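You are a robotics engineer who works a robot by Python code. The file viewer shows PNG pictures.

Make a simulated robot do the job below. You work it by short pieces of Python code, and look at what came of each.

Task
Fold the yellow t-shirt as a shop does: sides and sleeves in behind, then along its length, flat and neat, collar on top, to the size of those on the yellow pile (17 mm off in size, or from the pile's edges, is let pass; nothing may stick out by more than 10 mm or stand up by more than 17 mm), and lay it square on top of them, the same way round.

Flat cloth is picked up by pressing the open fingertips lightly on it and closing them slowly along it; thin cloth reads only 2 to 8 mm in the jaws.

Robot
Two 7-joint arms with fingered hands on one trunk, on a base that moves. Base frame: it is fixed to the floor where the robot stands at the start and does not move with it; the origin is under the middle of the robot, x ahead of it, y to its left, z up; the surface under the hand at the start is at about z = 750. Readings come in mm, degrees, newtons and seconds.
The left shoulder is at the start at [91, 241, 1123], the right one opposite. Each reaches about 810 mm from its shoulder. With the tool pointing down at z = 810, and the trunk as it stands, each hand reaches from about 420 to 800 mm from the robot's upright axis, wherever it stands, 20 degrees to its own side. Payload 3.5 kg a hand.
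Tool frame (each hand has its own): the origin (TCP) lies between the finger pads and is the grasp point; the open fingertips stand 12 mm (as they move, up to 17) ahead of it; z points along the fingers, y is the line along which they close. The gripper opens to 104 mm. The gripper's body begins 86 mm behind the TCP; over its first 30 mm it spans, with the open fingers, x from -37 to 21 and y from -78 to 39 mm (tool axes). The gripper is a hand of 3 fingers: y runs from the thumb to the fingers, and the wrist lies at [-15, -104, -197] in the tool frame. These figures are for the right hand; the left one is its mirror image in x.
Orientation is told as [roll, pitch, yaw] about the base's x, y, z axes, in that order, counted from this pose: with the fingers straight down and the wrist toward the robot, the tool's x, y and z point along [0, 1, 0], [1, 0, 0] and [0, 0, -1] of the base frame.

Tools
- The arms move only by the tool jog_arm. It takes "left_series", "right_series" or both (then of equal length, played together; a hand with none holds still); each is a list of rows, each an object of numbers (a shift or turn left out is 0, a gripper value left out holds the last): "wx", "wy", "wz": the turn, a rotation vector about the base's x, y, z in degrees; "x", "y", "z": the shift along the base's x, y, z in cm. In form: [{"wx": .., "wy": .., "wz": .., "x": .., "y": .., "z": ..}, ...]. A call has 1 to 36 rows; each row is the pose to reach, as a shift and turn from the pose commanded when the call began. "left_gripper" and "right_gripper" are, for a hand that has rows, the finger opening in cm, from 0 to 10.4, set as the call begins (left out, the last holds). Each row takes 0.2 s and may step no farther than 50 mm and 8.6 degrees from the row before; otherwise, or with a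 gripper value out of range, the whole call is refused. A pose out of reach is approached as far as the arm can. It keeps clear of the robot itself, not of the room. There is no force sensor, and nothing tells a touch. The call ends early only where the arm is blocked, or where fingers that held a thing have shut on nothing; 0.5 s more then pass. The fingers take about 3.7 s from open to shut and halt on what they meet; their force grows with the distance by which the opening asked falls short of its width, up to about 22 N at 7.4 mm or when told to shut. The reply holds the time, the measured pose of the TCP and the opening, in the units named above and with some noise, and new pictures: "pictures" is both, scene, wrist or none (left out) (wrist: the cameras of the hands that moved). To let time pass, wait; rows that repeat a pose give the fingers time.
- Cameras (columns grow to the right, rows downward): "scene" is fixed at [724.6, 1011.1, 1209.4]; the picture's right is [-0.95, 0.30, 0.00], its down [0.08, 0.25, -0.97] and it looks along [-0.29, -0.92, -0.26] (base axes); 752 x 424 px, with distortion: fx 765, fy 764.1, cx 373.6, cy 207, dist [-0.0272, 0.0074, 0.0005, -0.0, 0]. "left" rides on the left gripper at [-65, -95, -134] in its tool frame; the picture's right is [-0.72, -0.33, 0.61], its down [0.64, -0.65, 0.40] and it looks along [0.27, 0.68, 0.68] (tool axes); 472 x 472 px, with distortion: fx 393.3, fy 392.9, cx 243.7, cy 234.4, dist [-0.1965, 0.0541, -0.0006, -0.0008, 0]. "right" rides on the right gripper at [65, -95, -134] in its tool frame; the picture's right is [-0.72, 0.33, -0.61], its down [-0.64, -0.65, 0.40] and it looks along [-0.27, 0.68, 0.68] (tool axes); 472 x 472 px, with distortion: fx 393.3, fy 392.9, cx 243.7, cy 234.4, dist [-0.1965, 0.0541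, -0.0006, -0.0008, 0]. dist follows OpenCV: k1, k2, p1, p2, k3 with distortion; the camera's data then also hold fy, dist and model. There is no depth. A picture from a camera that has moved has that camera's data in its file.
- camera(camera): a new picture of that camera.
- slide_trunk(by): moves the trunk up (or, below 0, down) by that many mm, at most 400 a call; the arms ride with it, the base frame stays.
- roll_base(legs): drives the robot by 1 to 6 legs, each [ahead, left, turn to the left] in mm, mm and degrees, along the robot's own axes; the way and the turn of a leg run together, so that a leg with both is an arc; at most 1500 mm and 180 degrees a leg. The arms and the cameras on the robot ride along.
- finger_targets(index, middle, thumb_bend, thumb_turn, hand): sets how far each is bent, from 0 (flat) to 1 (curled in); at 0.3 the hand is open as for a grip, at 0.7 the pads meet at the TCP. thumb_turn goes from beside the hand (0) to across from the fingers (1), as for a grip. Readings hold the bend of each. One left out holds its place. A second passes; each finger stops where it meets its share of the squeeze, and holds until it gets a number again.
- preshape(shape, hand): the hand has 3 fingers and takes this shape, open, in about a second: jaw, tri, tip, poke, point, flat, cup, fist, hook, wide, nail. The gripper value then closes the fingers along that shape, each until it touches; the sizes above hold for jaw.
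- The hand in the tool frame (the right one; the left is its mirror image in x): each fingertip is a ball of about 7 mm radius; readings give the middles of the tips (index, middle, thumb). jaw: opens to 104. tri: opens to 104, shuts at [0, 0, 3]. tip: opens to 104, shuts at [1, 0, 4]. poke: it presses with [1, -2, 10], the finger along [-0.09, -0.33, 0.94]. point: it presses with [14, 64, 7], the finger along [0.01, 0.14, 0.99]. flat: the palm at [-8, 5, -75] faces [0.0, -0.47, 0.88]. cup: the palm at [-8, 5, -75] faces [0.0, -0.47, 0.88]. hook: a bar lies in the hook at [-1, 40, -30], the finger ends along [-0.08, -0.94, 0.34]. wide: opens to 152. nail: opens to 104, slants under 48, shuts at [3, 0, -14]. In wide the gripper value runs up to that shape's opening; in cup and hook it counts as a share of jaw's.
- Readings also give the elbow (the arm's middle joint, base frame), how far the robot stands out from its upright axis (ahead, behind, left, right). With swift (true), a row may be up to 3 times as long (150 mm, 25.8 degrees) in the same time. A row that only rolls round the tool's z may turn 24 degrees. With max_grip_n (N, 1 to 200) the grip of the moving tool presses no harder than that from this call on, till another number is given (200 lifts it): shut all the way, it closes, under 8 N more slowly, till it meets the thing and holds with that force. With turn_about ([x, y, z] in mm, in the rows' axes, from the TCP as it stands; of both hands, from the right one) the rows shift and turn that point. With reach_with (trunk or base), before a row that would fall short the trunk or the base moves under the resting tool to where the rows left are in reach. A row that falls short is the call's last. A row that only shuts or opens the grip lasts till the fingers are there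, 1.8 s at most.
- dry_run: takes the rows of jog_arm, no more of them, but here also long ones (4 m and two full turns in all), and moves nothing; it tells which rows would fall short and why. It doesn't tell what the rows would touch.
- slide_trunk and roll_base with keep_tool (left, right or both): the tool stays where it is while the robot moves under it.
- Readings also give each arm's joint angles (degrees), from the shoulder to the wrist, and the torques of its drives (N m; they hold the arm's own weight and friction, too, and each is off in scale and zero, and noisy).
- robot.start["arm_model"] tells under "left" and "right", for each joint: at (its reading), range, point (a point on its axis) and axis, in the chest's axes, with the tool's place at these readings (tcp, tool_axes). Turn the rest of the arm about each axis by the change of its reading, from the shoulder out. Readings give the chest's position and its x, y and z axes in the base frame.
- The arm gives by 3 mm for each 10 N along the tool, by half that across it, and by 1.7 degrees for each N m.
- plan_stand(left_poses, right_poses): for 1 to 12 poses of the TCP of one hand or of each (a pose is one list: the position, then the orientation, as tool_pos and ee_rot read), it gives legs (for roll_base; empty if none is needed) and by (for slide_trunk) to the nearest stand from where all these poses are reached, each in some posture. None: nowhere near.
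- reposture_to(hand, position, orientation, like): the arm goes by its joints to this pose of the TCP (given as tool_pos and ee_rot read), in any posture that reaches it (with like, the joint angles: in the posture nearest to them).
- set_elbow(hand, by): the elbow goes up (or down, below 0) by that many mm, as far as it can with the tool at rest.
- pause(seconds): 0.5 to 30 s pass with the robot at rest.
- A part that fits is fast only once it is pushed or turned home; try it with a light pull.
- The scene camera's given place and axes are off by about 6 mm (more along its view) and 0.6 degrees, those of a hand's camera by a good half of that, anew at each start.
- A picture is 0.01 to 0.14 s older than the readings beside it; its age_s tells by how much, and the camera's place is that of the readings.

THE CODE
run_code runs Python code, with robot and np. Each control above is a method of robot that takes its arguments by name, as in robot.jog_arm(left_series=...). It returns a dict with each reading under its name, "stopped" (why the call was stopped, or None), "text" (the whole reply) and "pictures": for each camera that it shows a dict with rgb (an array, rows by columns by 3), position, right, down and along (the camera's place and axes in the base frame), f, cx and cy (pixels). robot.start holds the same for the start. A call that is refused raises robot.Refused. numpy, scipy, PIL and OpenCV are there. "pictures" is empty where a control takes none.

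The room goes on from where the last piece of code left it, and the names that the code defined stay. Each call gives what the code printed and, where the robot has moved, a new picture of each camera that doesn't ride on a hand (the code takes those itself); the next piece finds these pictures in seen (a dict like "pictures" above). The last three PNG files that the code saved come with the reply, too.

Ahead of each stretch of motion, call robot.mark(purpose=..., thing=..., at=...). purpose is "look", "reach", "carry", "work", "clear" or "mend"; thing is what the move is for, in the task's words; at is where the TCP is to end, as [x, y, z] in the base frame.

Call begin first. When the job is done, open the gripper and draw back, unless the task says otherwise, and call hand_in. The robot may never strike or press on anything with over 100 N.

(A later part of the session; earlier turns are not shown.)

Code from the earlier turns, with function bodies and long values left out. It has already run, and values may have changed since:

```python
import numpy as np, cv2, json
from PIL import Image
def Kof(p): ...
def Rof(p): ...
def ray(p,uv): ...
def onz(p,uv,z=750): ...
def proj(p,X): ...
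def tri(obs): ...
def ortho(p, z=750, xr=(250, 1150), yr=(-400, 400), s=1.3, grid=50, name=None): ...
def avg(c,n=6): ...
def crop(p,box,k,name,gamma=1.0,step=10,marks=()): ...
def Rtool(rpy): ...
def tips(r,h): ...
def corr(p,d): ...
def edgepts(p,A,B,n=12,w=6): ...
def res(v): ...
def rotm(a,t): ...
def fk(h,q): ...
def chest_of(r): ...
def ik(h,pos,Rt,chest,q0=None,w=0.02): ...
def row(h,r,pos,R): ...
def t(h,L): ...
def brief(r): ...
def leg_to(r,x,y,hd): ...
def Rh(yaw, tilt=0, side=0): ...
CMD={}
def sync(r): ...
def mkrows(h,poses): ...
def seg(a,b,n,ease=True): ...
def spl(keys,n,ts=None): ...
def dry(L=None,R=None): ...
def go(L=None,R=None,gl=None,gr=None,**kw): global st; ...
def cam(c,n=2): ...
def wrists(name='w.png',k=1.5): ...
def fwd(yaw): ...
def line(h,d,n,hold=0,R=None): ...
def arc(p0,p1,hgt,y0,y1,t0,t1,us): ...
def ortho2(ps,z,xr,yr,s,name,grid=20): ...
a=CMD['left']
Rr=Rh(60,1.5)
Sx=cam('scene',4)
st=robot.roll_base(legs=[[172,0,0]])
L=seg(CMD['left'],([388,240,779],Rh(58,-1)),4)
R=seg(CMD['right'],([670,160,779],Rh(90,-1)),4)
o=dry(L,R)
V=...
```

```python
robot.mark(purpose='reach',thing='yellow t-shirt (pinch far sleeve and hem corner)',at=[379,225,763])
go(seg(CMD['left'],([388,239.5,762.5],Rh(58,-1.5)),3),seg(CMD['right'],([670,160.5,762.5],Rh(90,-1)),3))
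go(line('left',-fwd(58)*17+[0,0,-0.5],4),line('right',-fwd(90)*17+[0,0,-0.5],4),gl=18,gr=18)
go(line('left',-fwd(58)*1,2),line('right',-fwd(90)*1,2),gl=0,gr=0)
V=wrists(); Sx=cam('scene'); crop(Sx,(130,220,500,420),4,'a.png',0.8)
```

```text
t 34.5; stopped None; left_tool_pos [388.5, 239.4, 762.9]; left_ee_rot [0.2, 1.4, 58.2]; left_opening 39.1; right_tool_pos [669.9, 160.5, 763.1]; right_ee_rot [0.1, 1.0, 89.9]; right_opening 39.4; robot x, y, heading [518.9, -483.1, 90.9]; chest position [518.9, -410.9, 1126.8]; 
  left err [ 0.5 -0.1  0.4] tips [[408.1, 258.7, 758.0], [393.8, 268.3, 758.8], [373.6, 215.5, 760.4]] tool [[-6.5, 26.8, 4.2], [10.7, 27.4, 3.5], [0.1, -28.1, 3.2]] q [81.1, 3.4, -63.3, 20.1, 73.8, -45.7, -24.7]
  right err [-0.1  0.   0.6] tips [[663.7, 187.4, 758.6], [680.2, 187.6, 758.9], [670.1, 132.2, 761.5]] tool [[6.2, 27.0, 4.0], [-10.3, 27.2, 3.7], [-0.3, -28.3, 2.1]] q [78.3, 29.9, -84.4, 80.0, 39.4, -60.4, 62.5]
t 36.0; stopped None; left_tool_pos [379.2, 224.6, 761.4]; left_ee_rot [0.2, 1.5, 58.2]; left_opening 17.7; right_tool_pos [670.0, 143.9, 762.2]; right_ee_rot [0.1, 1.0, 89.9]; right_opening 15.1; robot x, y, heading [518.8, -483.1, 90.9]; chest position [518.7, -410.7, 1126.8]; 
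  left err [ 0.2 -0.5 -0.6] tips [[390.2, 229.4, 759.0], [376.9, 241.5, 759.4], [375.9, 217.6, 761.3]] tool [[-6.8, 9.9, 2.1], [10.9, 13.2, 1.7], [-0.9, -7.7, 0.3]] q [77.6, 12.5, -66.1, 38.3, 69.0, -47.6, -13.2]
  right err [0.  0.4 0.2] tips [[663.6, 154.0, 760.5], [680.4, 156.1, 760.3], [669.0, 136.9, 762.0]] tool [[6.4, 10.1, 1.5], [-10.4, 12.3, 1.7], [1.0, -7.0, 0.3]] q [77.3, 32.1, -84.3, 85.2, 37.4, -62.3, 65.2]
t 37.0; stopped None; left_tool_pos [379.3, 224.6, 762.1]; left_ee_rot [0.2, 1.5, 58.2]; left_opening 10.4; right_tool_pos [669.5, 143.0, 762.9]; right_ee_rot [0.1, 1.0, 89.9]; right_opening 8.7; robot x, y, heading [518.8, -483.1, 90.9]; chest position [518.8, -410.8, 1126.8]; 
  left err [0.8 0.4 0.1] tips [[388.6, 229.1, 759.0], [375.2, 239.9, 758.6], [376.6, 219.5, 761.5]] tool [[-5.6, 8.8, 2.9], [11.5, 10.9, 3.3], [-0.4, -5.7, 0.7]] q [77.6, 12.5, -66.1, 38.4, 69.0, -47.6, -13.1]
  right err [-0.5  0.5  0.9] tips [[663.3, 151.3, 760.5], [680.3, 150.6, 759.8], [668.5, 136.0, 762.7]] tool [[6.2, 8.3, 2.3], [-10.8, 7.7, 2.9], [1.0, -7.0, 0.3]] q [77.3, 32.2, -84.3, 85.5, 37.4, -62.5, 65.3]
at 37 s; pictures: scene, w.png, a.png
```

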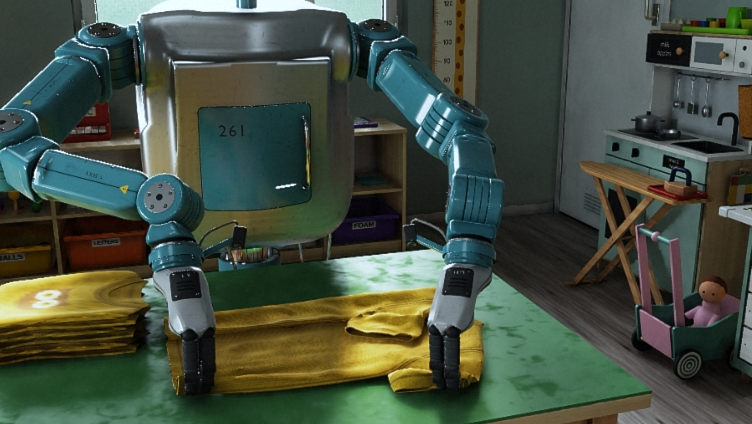

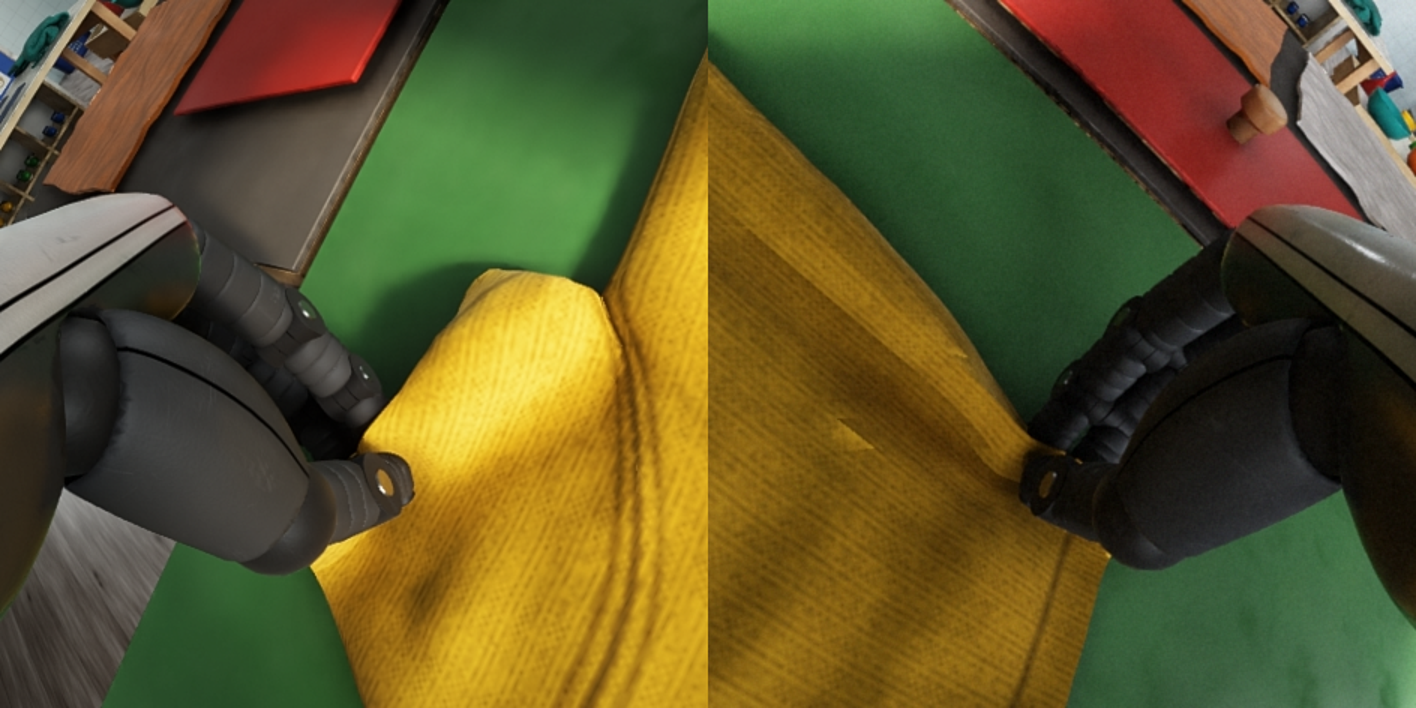

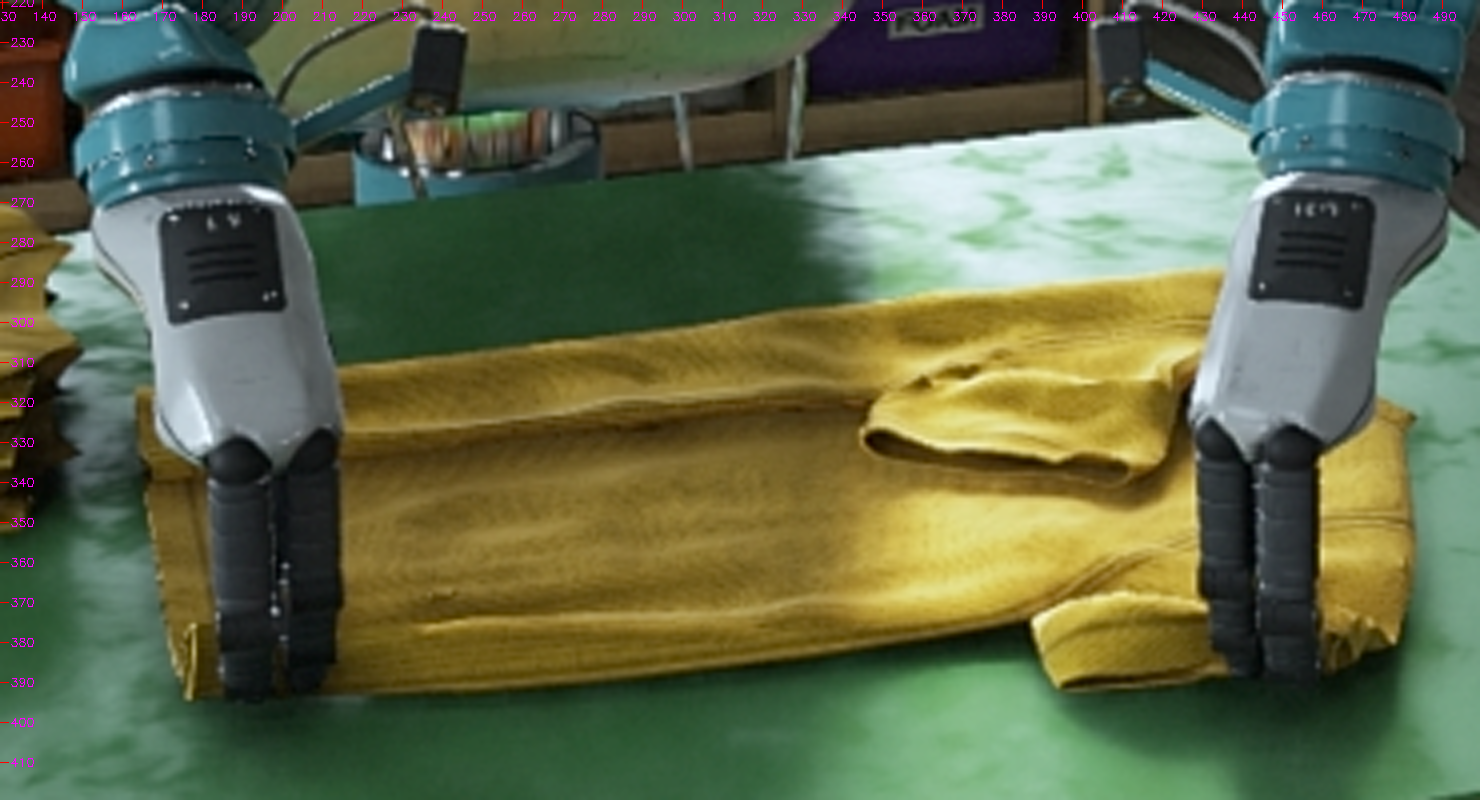

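```python
aL=(CMD['left'][0].copy(),[375,-20,780],100,58,112,-1.5,22); aR=(CMD['right'][0].copy(),[670,57,773],34,90,90,-1,30)
us=np.linspace(0,1,17)[1:]
o=dry(arc(*aL,us),arc(*aR,us))
if 'every row' in o['text']:
    robot.mark(purpose='work',thing='yellow t-shirt (fold far side in)',at=[375,-20,780])
    go(arc(*aL,us[:15]),arc(*aR,us[:15]))
    V=wrists(); Sx=cam('scene'); crop(Sx,(130,220,500,420),4,'a.png',0.8)
    ortho2([V['left'],V['right'],Sx],757,(240,730),(-110,150),1.8,'b.png')
```

```text
every row is in reach
left fingertips at the last pose, as now bent (base frame): [[376.0, -9.0, 781.0], [361.0, -15.0, 781.0], [377.0, -25.0, 777.0]]
right fingertips at the last pose, as now bent (base frame): [[664.0, 65.0, 775.0], [681.0, 65.0, 775.0], [669.0, 51.0, 769.0]]
t 40.6; stopped None; left_tool_pos [375.6, -18.3, 798.6]; left_ee_rot [-0.1, -20.7, 111.4]; left_opening 9.0; right_tool_pos [670.1, 58.4, 780.1]; right_ee_rot [-0.1, -28.1, 90.0]; right_opening 4.9; robot x, y, heading [518.8, -483.1, 90.9]; chest position [518.7, -410.7, 1126.9]; 
  left err [ 0.6 -0.6 -0.7] tips [[377.1, -7.6, 799.2], [362.1, -13.5, 799.0], [377.2, -22.5, 795.8]] tool [[-5.3, 9.0, 2.8], [10.8, 8.9, 2.9], [0.0, -5.2, 1.0]] q [54.9, 31.1, -83.0, 126.5, -11.2, -111.4, 94.2]
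  right err [0.1 0.6 0.6] tips [[663.0, 67.0, 781.7], [681.3, 65.6, 781.3], [668.2, 52.9, 775.0]] tool [[7.1, 8.3, 2.6], [-11.2, 6.9, 2.4], [1.9, -7.2, 1.9]] q [63.1, 44.0, -91.6, 118.0, -15.1, -75.5, 95.5]
at 41 s; pictures: scene, w.png, a.png, b.png
```

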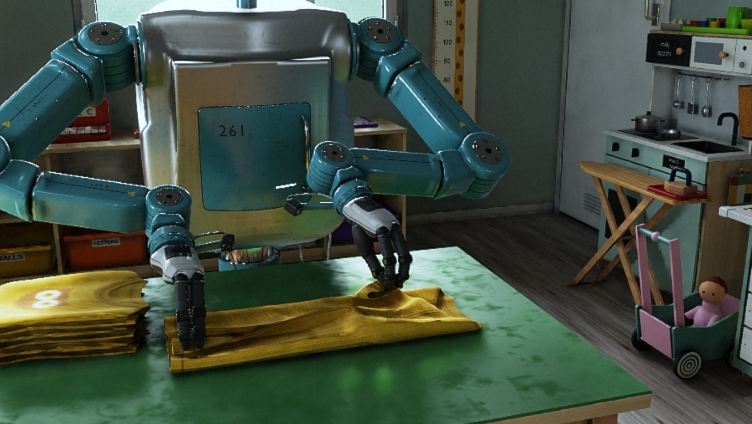

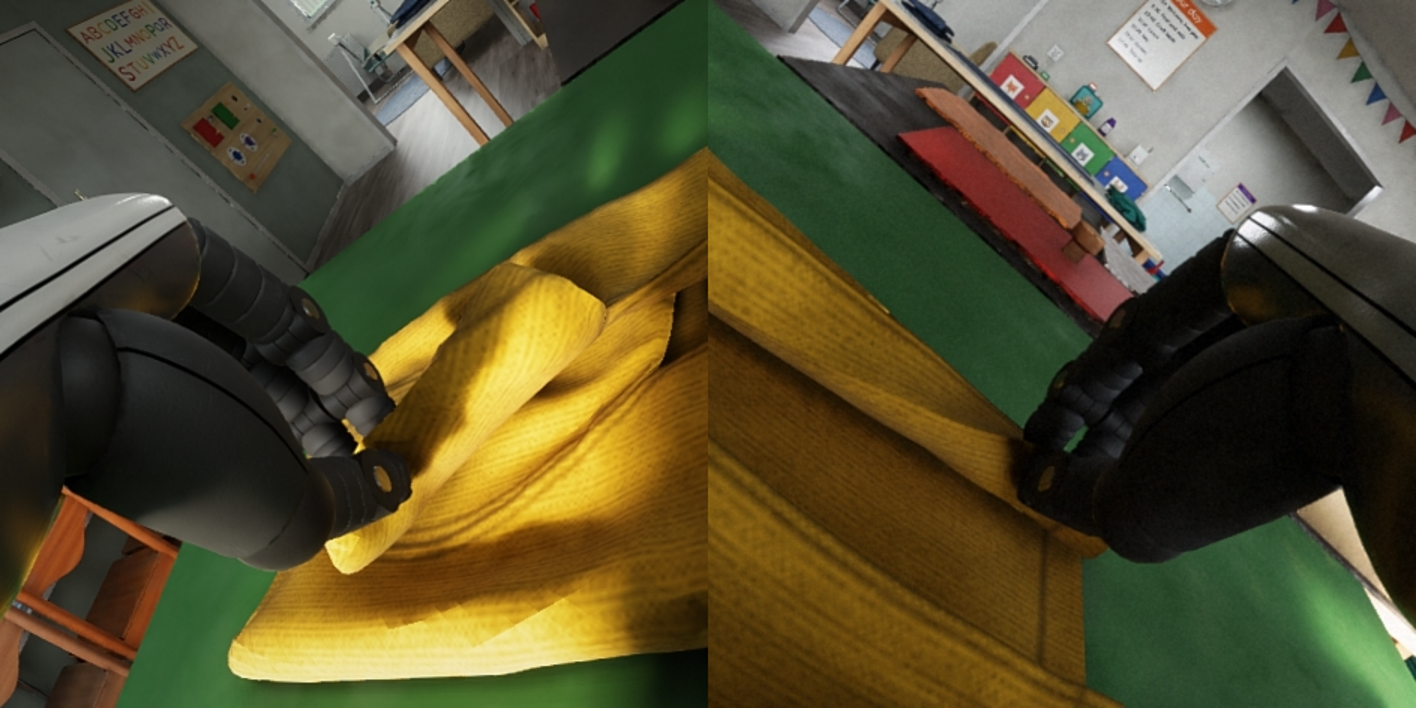

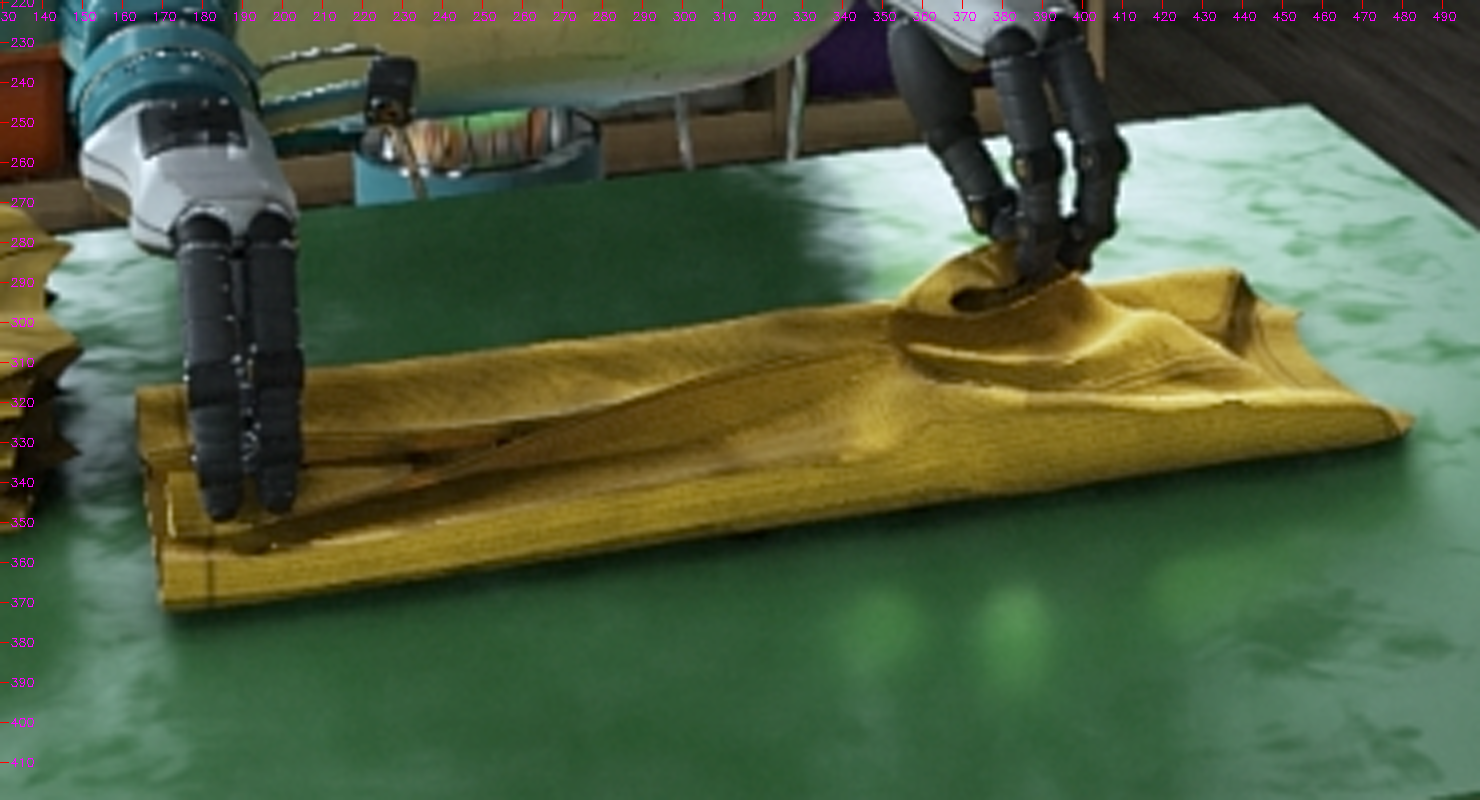

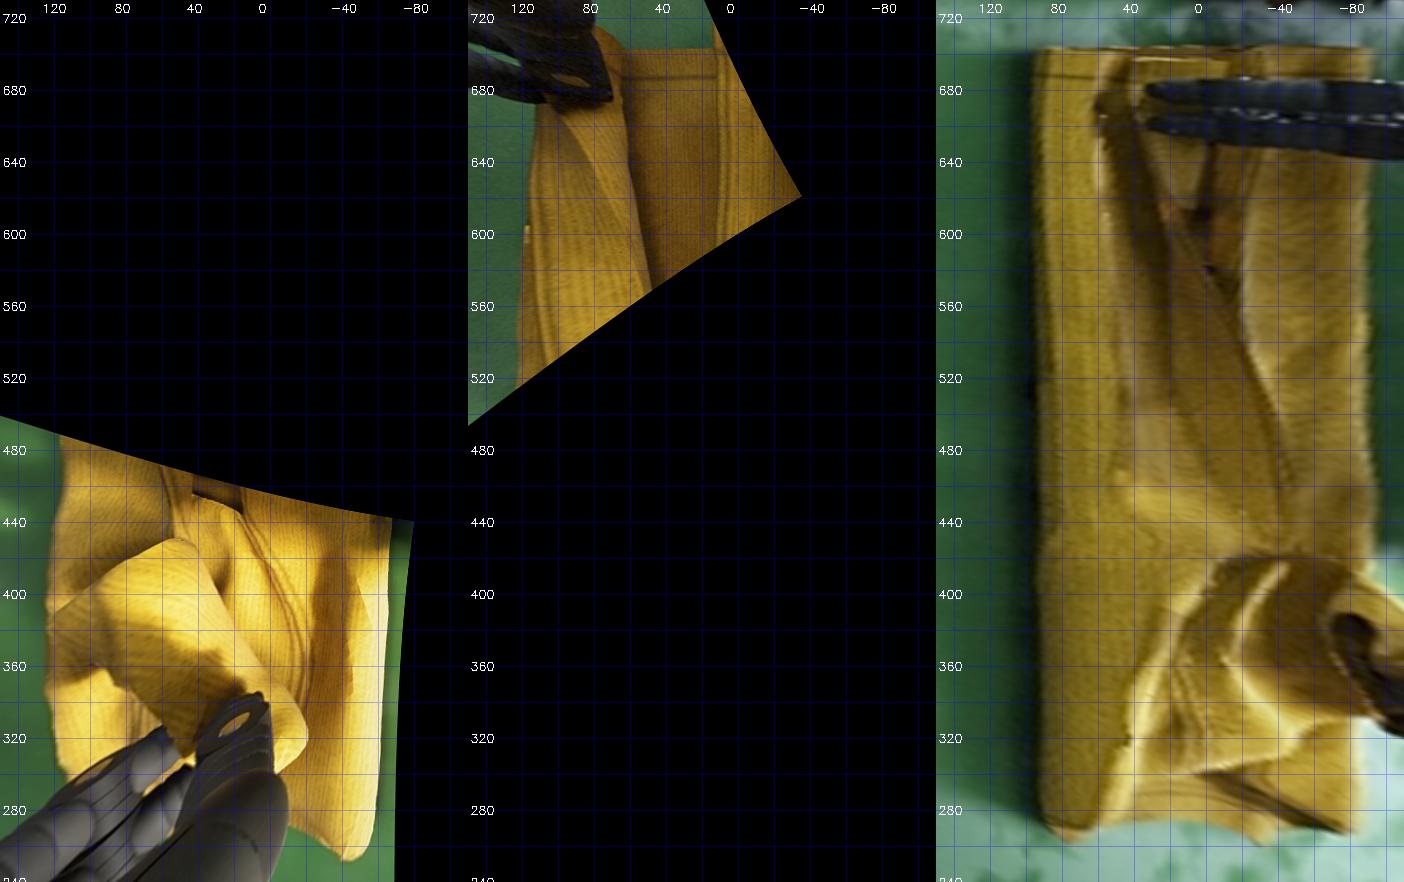

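```python
go(seg(CMD['left'],([374,-25,782],Rh(112,16)),3),seg(CMD['right'],([670,54,772],Rh(90,22)),3))
robot.mark(purpose='clear',thing='yellow t-shirt (far side)',at=[378,-36,782])
go(line('left',-fwd(112)*10+[0,0,0],5,R=Rh(110,2)),line('right',-fwd(90)*10+[0,0,1],5,R=Rh(90,2)),gl=36,gr=36)
V=wrists(); Sx=cam('scene'); crop(Sx,(130,240,500,400),4,'a.png',0.7)
```

```text
t 41.7; stopped None; left_tool_pos [374.7, -25.5, 781.4]; left_ee_rot [-0.1, -16.1, 112.0]; left_opening 9.0; right_tool_pos [670.2, 53.6, 772.4]; right_ee_rot [-0.1, -21.9, 90.1]; right_opening 4.9; robot x, y, heading [518.8, -483.1, 90.9]; chest position [518.7, -410.6, 1126.5]; 
  left err [ 0.7 -0.5 -0.6] tips [[376.1, -14.8, 781.2], [361.2, -20.9, 781.1], [376.5, -29.9, 779.0]] tool [[-5.3, 9.0, 2.8], [10.8, 8.9, 2.9], [0.0, -5.2, 1.0]] q [53.9, 31.7, -81.8, 125.6, -6.6, -109.8, 95.5]
  right err [ 0.2 -0.4  0.4] tips [[663.1, 62.3, 773.1], [681.4, 60.9, 772.8], [668.3, 47.6, 767.9]] tool [[7.1, 8.3, 2.6], [-11.2, 6.9, 2.4], [1.9, -7.2, 1.9]] q [64.6, 44.1, -90.2, 118.0, -6.2, -74.7, 92.2]
t 43.2; stopped None; left_tool_pos [378.0, -34.5, 782.2]; left_ee_rot [0.0, -2.1, 110.0]; left_opening 34.5; right_tool_pos [669.7, 43.8, 773.1]; right_ee_rot [0.0, -1.9, 90.0]; right_opening 33.1; robot x, y, heading [518.8, -483.1, 90.9]; chest position [518.7, -410.5, 1126.4]; 
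  left err [ 0.3 -0.2  0.2] tips [[375.0, -8.8, 779.2], [358.9, -14.5, 778.9], [387.2, -59.1, 778.8]] tool [[-6.0, 25.0, 3.9], [11.1, 25.2, 4.2], [-0.2, -26.4, 2.4]] q [54.1, 33.2, -72.1, 126.0, 11.7, -106.9, 90.5]
  right err [-0.3 -0.2  0.1] tips [[663.9, 68.8, 769.7], [680.5, 68.9, 769.8], [670.0, 17.9, 769.7]] tool [[5.8, 24.9, 4.2], [-10.8, 25.0, 4.1], [-0.3, -26.0, 2.5]] q [72.8, 42.9, -86.5, 114.1, 25.7, -74.5, 80.2]
at 43 s; pictures: scene, w.png, a.png
```

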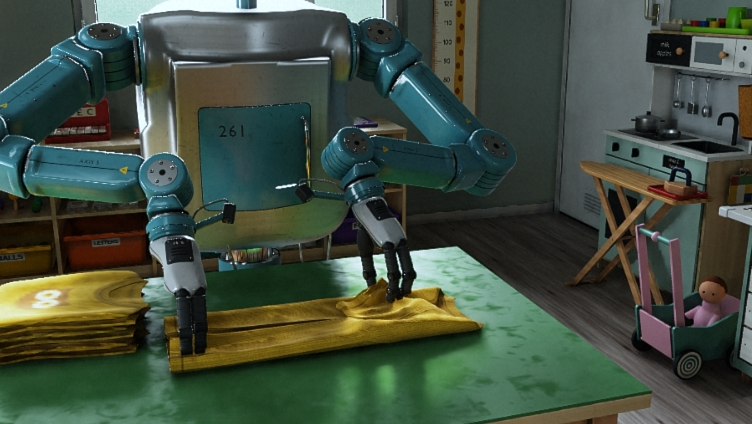

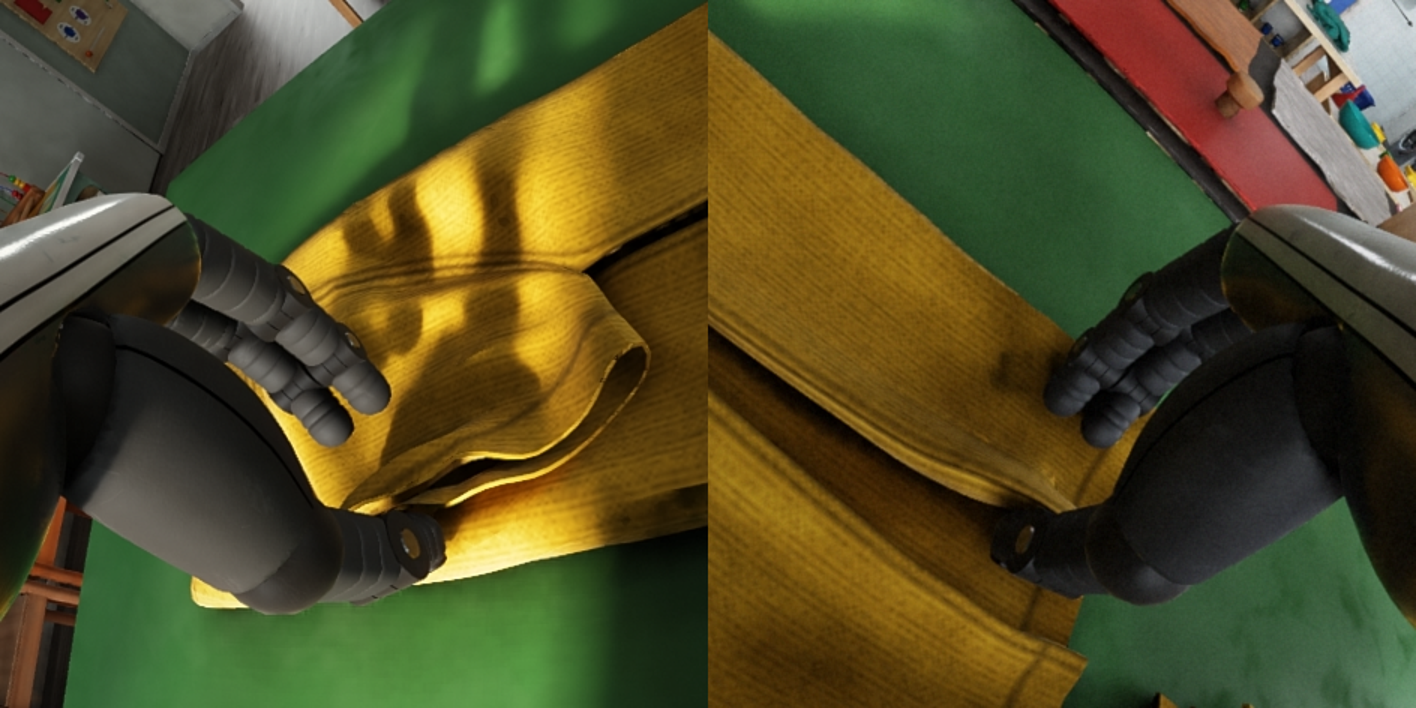

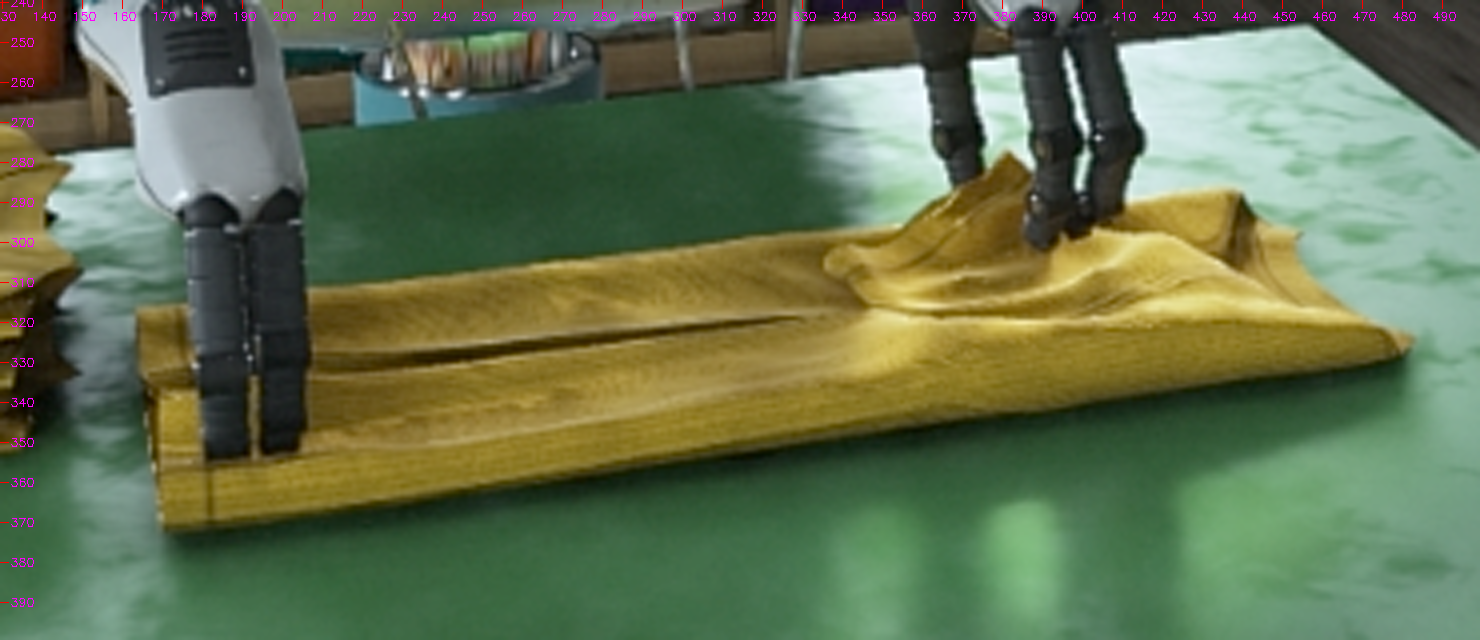

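```python
robot.mark(purpose='work',thing='yellow t-shirt (smooth the far side and sleeve)',at=[382,-72,774])
L=spl([CMD['left'],([380,-54,785],Rh(104,0)),([382,-69,781],Rh(99,-1)),([382,-72,774],Rh(98,-1))],7,[0,3,5,7])
R=spl([CMD['right'],([670,28,776],Rh(90,1.5)),([670,17,774],Rh(90,1.5)),([670,15,768],Rh(90,1.5))],7,[0,3,5,7])
L2=seg(L[-1],([380,-70,835],Rh(92,-3)),4); R2=seg(R[-1],([660,5,835],Rh(92,0)),4)
o=dry(L+L2,R+R2)
if 'every row' in o['text']:
    go(L+L2,R+R2)
    V=wrists(); Sx=cam('scene',5); crop(Sx,(130,240,500,400),4,'a.png',0.7)
    ortho2([V['left'],V['right'],Sx],762,(240,730),(-110,150),1.8,'b.png')
```

```text
every row is in reach
left fingertips at the last pose, as now bent (base frame): [[385.0, -45.0, 830.0], [368.0, -46.0, 830.0], [381.0, -96.0, 834.0]]
right fingertips at the last pose, as now bent (base frame): [[653.0, 30.0, 831.0], [670.0, 30.0, 831.0], [661.0, -21.0, 832.0]]
t 46.0; stopped None; left_tool_pos [380.1, -70.3, 834.8]; left_ee_rot [-0.2, 2.8, 92.0]; left_opening 34.5; right_tool_pos [660.3, 5.3, 835.6]; right_ee_rot [0.1, -0.2, 91.8]; right_opening 33.1; robot x, y, heading [518.8, -483.1, 90.9]; chest position [518.7, -410.7, 1127.2]; 
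  left err [ 0.1 -0.3 -0.2] tips [[385.2, -45.3, 829.7], [368.2, -45.7, 829.3], [381.2, -96.8, 833.7]] tool [[-6.0, 25.0, 3.9], [11.1, 25.2, 4.2], [-0.2, -26.4, 2.4]] q [58.8, 40.3, -67.3, 138.5, 27.6, -103.7, 78.7]
  right err [0.3 0.3 0.6] tips [[653.7, 30.0, 831.5], [670.3, 30.6, 831.6], [661.4, -20.7, 833.0]] tool [[5.8, 24.9, 4.2], [-10.8, 25.0, 4.1], [-0.3, -26.0, 2.5]] q [78.0, 45.1, -83.2, 126.5, 34.3, -84.7, 80.3]
at 46 s; pictures: scene, w.png, a.png, b.png
```

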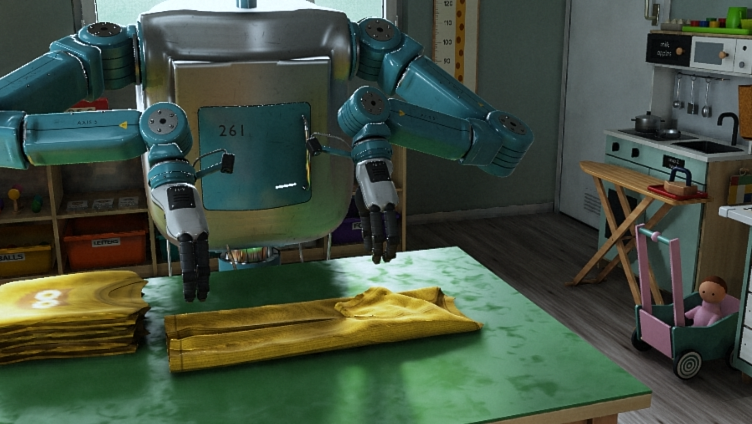

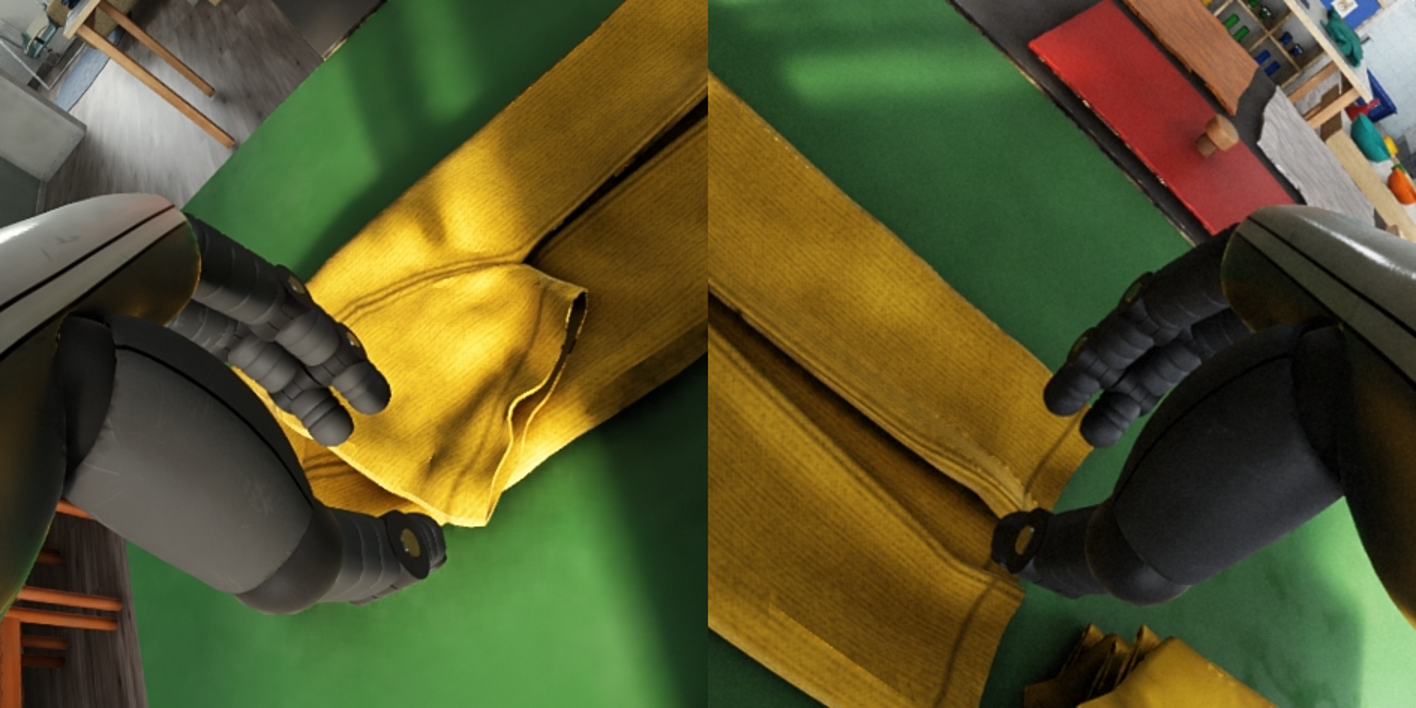

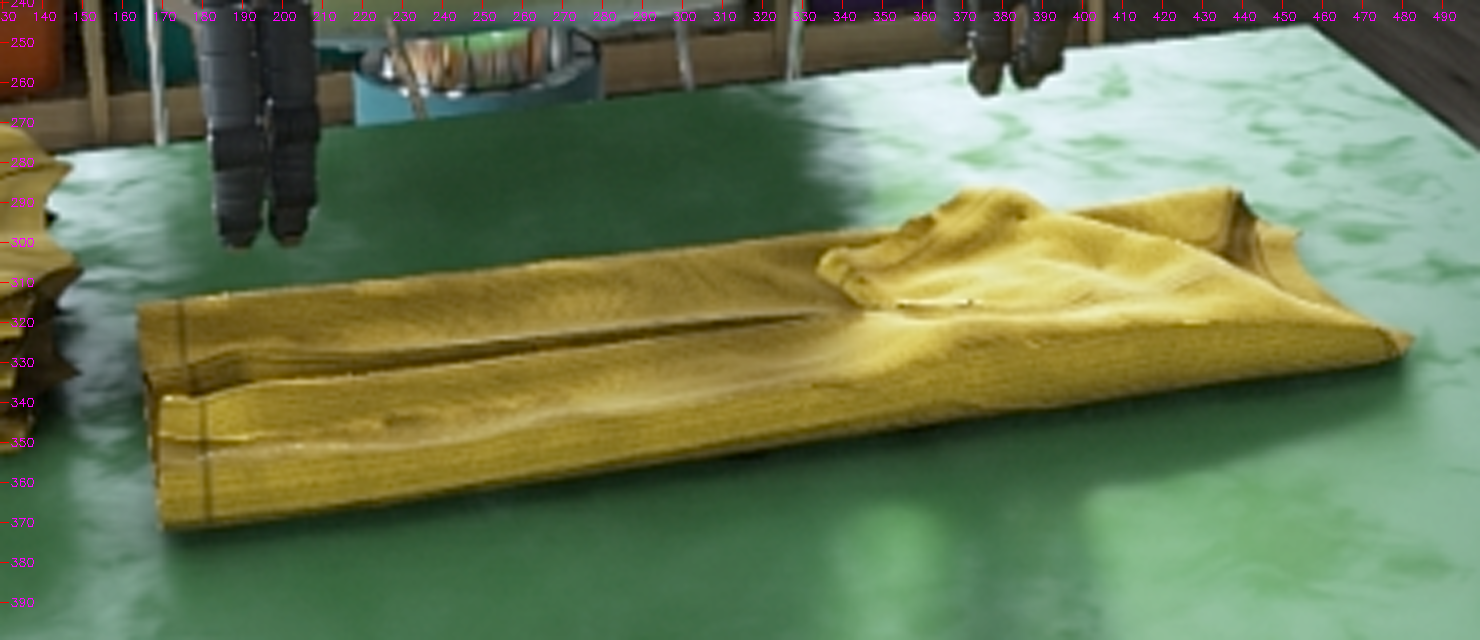

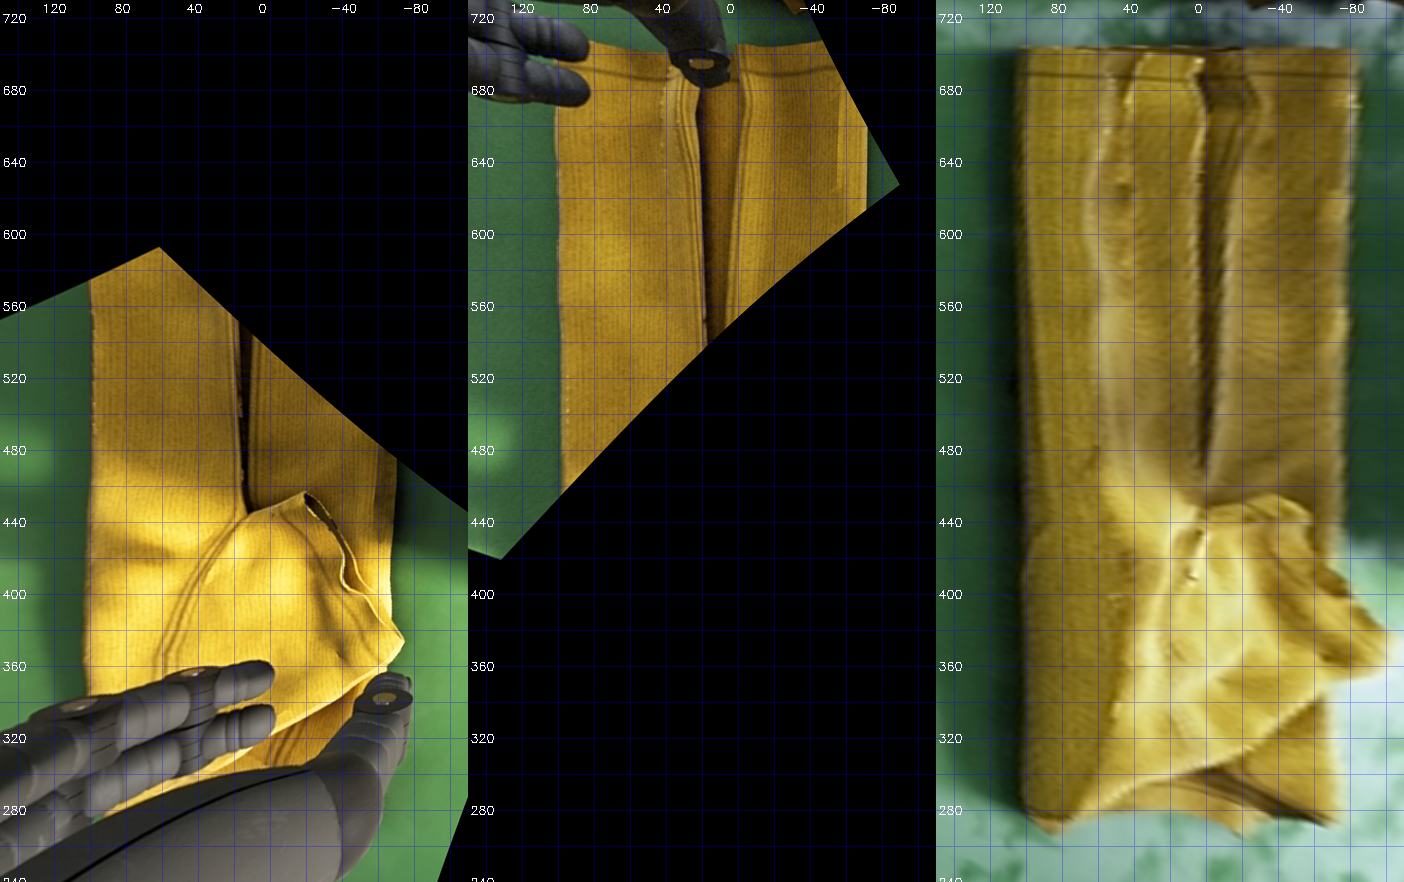

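```python
robot.mark(purpose='work',thing='yellow t-shirt (tuck the sleeve tip in)',at=[385,-58,775])
Rr=Rh(92,-2)
L=seg(CMD['left'],([378,-77,776.5],Rr),5)+seg(([378,-77,776.5],Rr),([386,-58,775.5],Rr),4,False)
go(L)
V['left']=cam('left'); crop(V['left'],(130,130,472,472),3,'b.png',1.0,step=20); Sx=cam('scene',3); crop(Sx,(310,260,500,360),7,'a.png',0.7)
ortho2([V['left']],768,(280,480),(-110,120),3,'c.png')
```

```text
t 48.3; stopped None; left_tool_pos [386.8, -57.9, 775.2]; left_ee_rot [0.2, 2.1, 92.2]; left_opening 34.5; right_tool_pos [660.2, 5.2, 835.3]; right_ee_rot [0.1, -0.2, 91.8]; right_opening 33.1; robot x, y, heading [518.8, -483.1, 90.9]; chest position [518.8, -410.5, 1126.4]; 
  left err [ 0.8  0.1 -0.3] tips [[391.8, -32.8, 770.4], [374.7, -33.3, 770.1], [388.0, -84.3, 773.8]] tool [[-6.0, 25.0, 3.9], [11.1, 25.2, 4.2], [-0.2, -26.4, 2.4]] q [54.4, 39.4, -73.3, 130.3, 18.2, -94.7, 78.8]
at 48 s; pictures: scene, b.png, a.png, c.png
```

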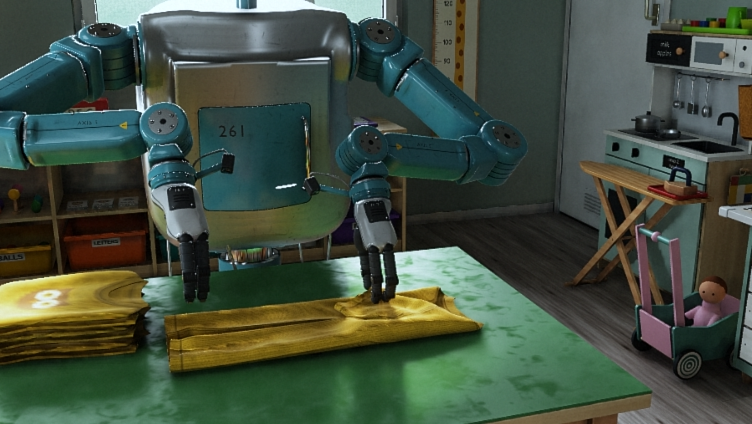

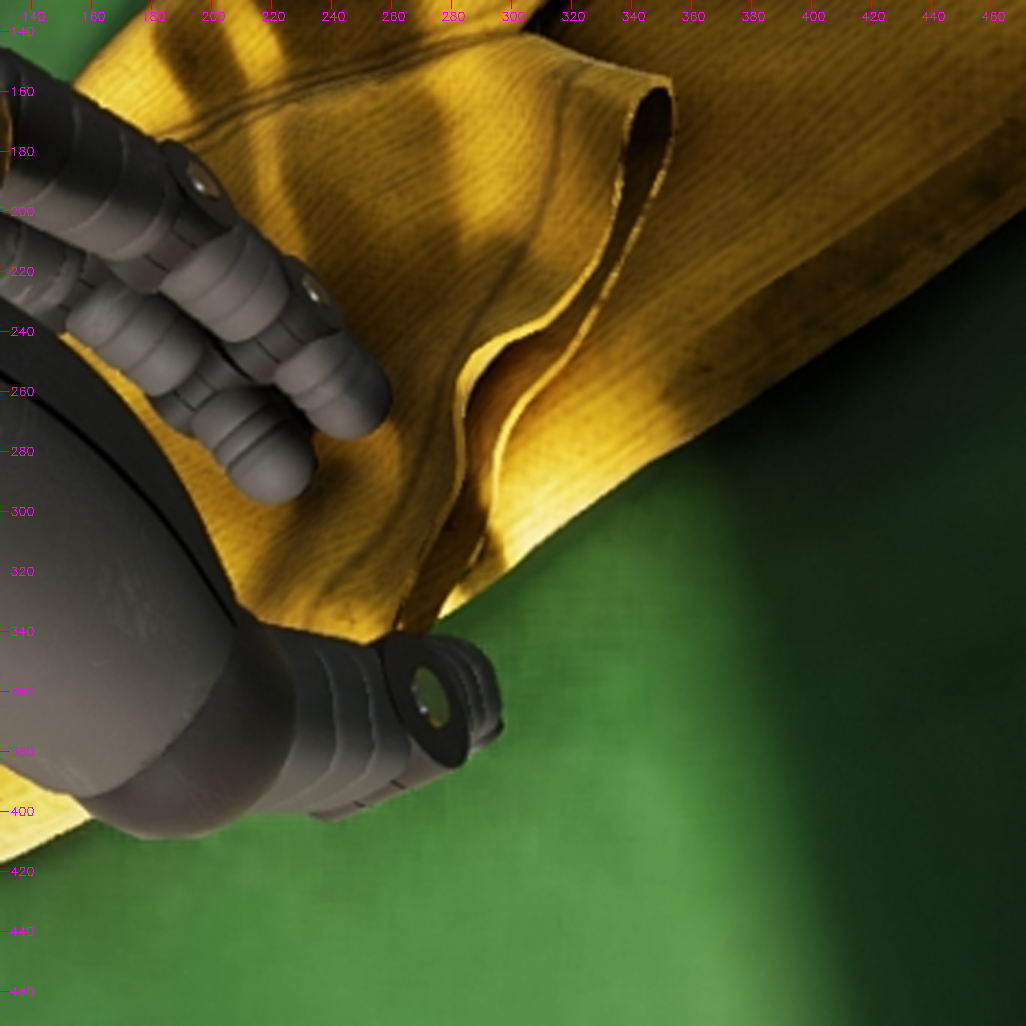

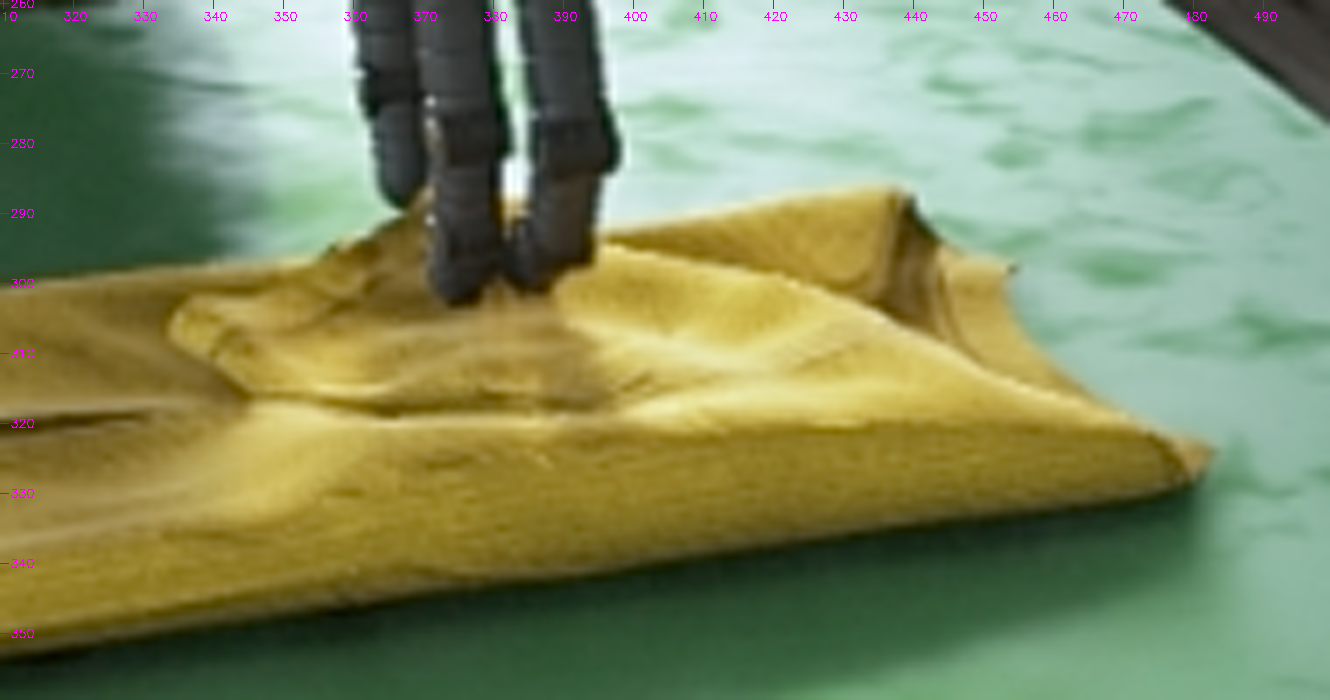

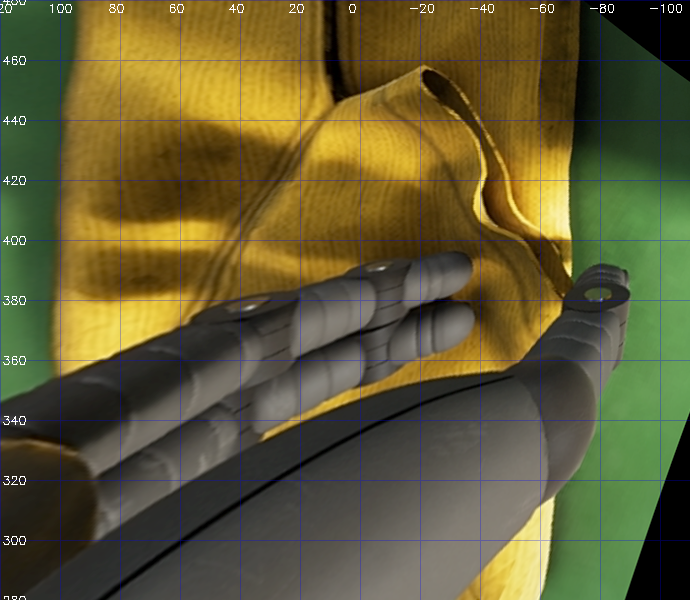

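```python
Rr=Rh(92,-2)
L=spl([CMD['left'],([377,-58,777],Rr),([379,-44,777],Rr),([385,-29,778],Rr)],7,[0,2,4,7])
go(L)
V['left']=cam('left'); crop(V['left'],(130,130,472,472),3,'b.png',1.0,step=20); Sx=cam('scene',3); crop(Sx,(310,260,500,360),7,'a.png',0.7)
ortho2([V['left']],768,(280,480),(-110,120),3,'c.png')
```

```text
t 50.1; stopped None; left_tool_pos [385.8, -28.9, 777.5]; left_ee_rot [0.2, 2.2, 92.2]; left_opening 34.5; right_tool_pos [660.2, 5.4, 835.1]; right_ee_rot [0.1, -0.2, 91.8]; right_opening 33.1; robot x, y, heading [518.8, -483.1, 90.9]; chest position [518.8, -410.7, 1127.4]; 
  left err [ 0.8  0.1 -0.5] tips [[390.8, -3.9, 772.6], [373.7, -4.3, 772.4], [387.0, -55.3, 776.1]] tool [[-6.0, 25.0, 3.9], [11.1, 25.2, 4.2], [-0.2, -26.4, 2.4]] q [57.2, 38.6, -72.4, 125.0, 21.2, -91.4, 76.6]
at 50 s; pictures: scene, b.png, a.png, c.png
```

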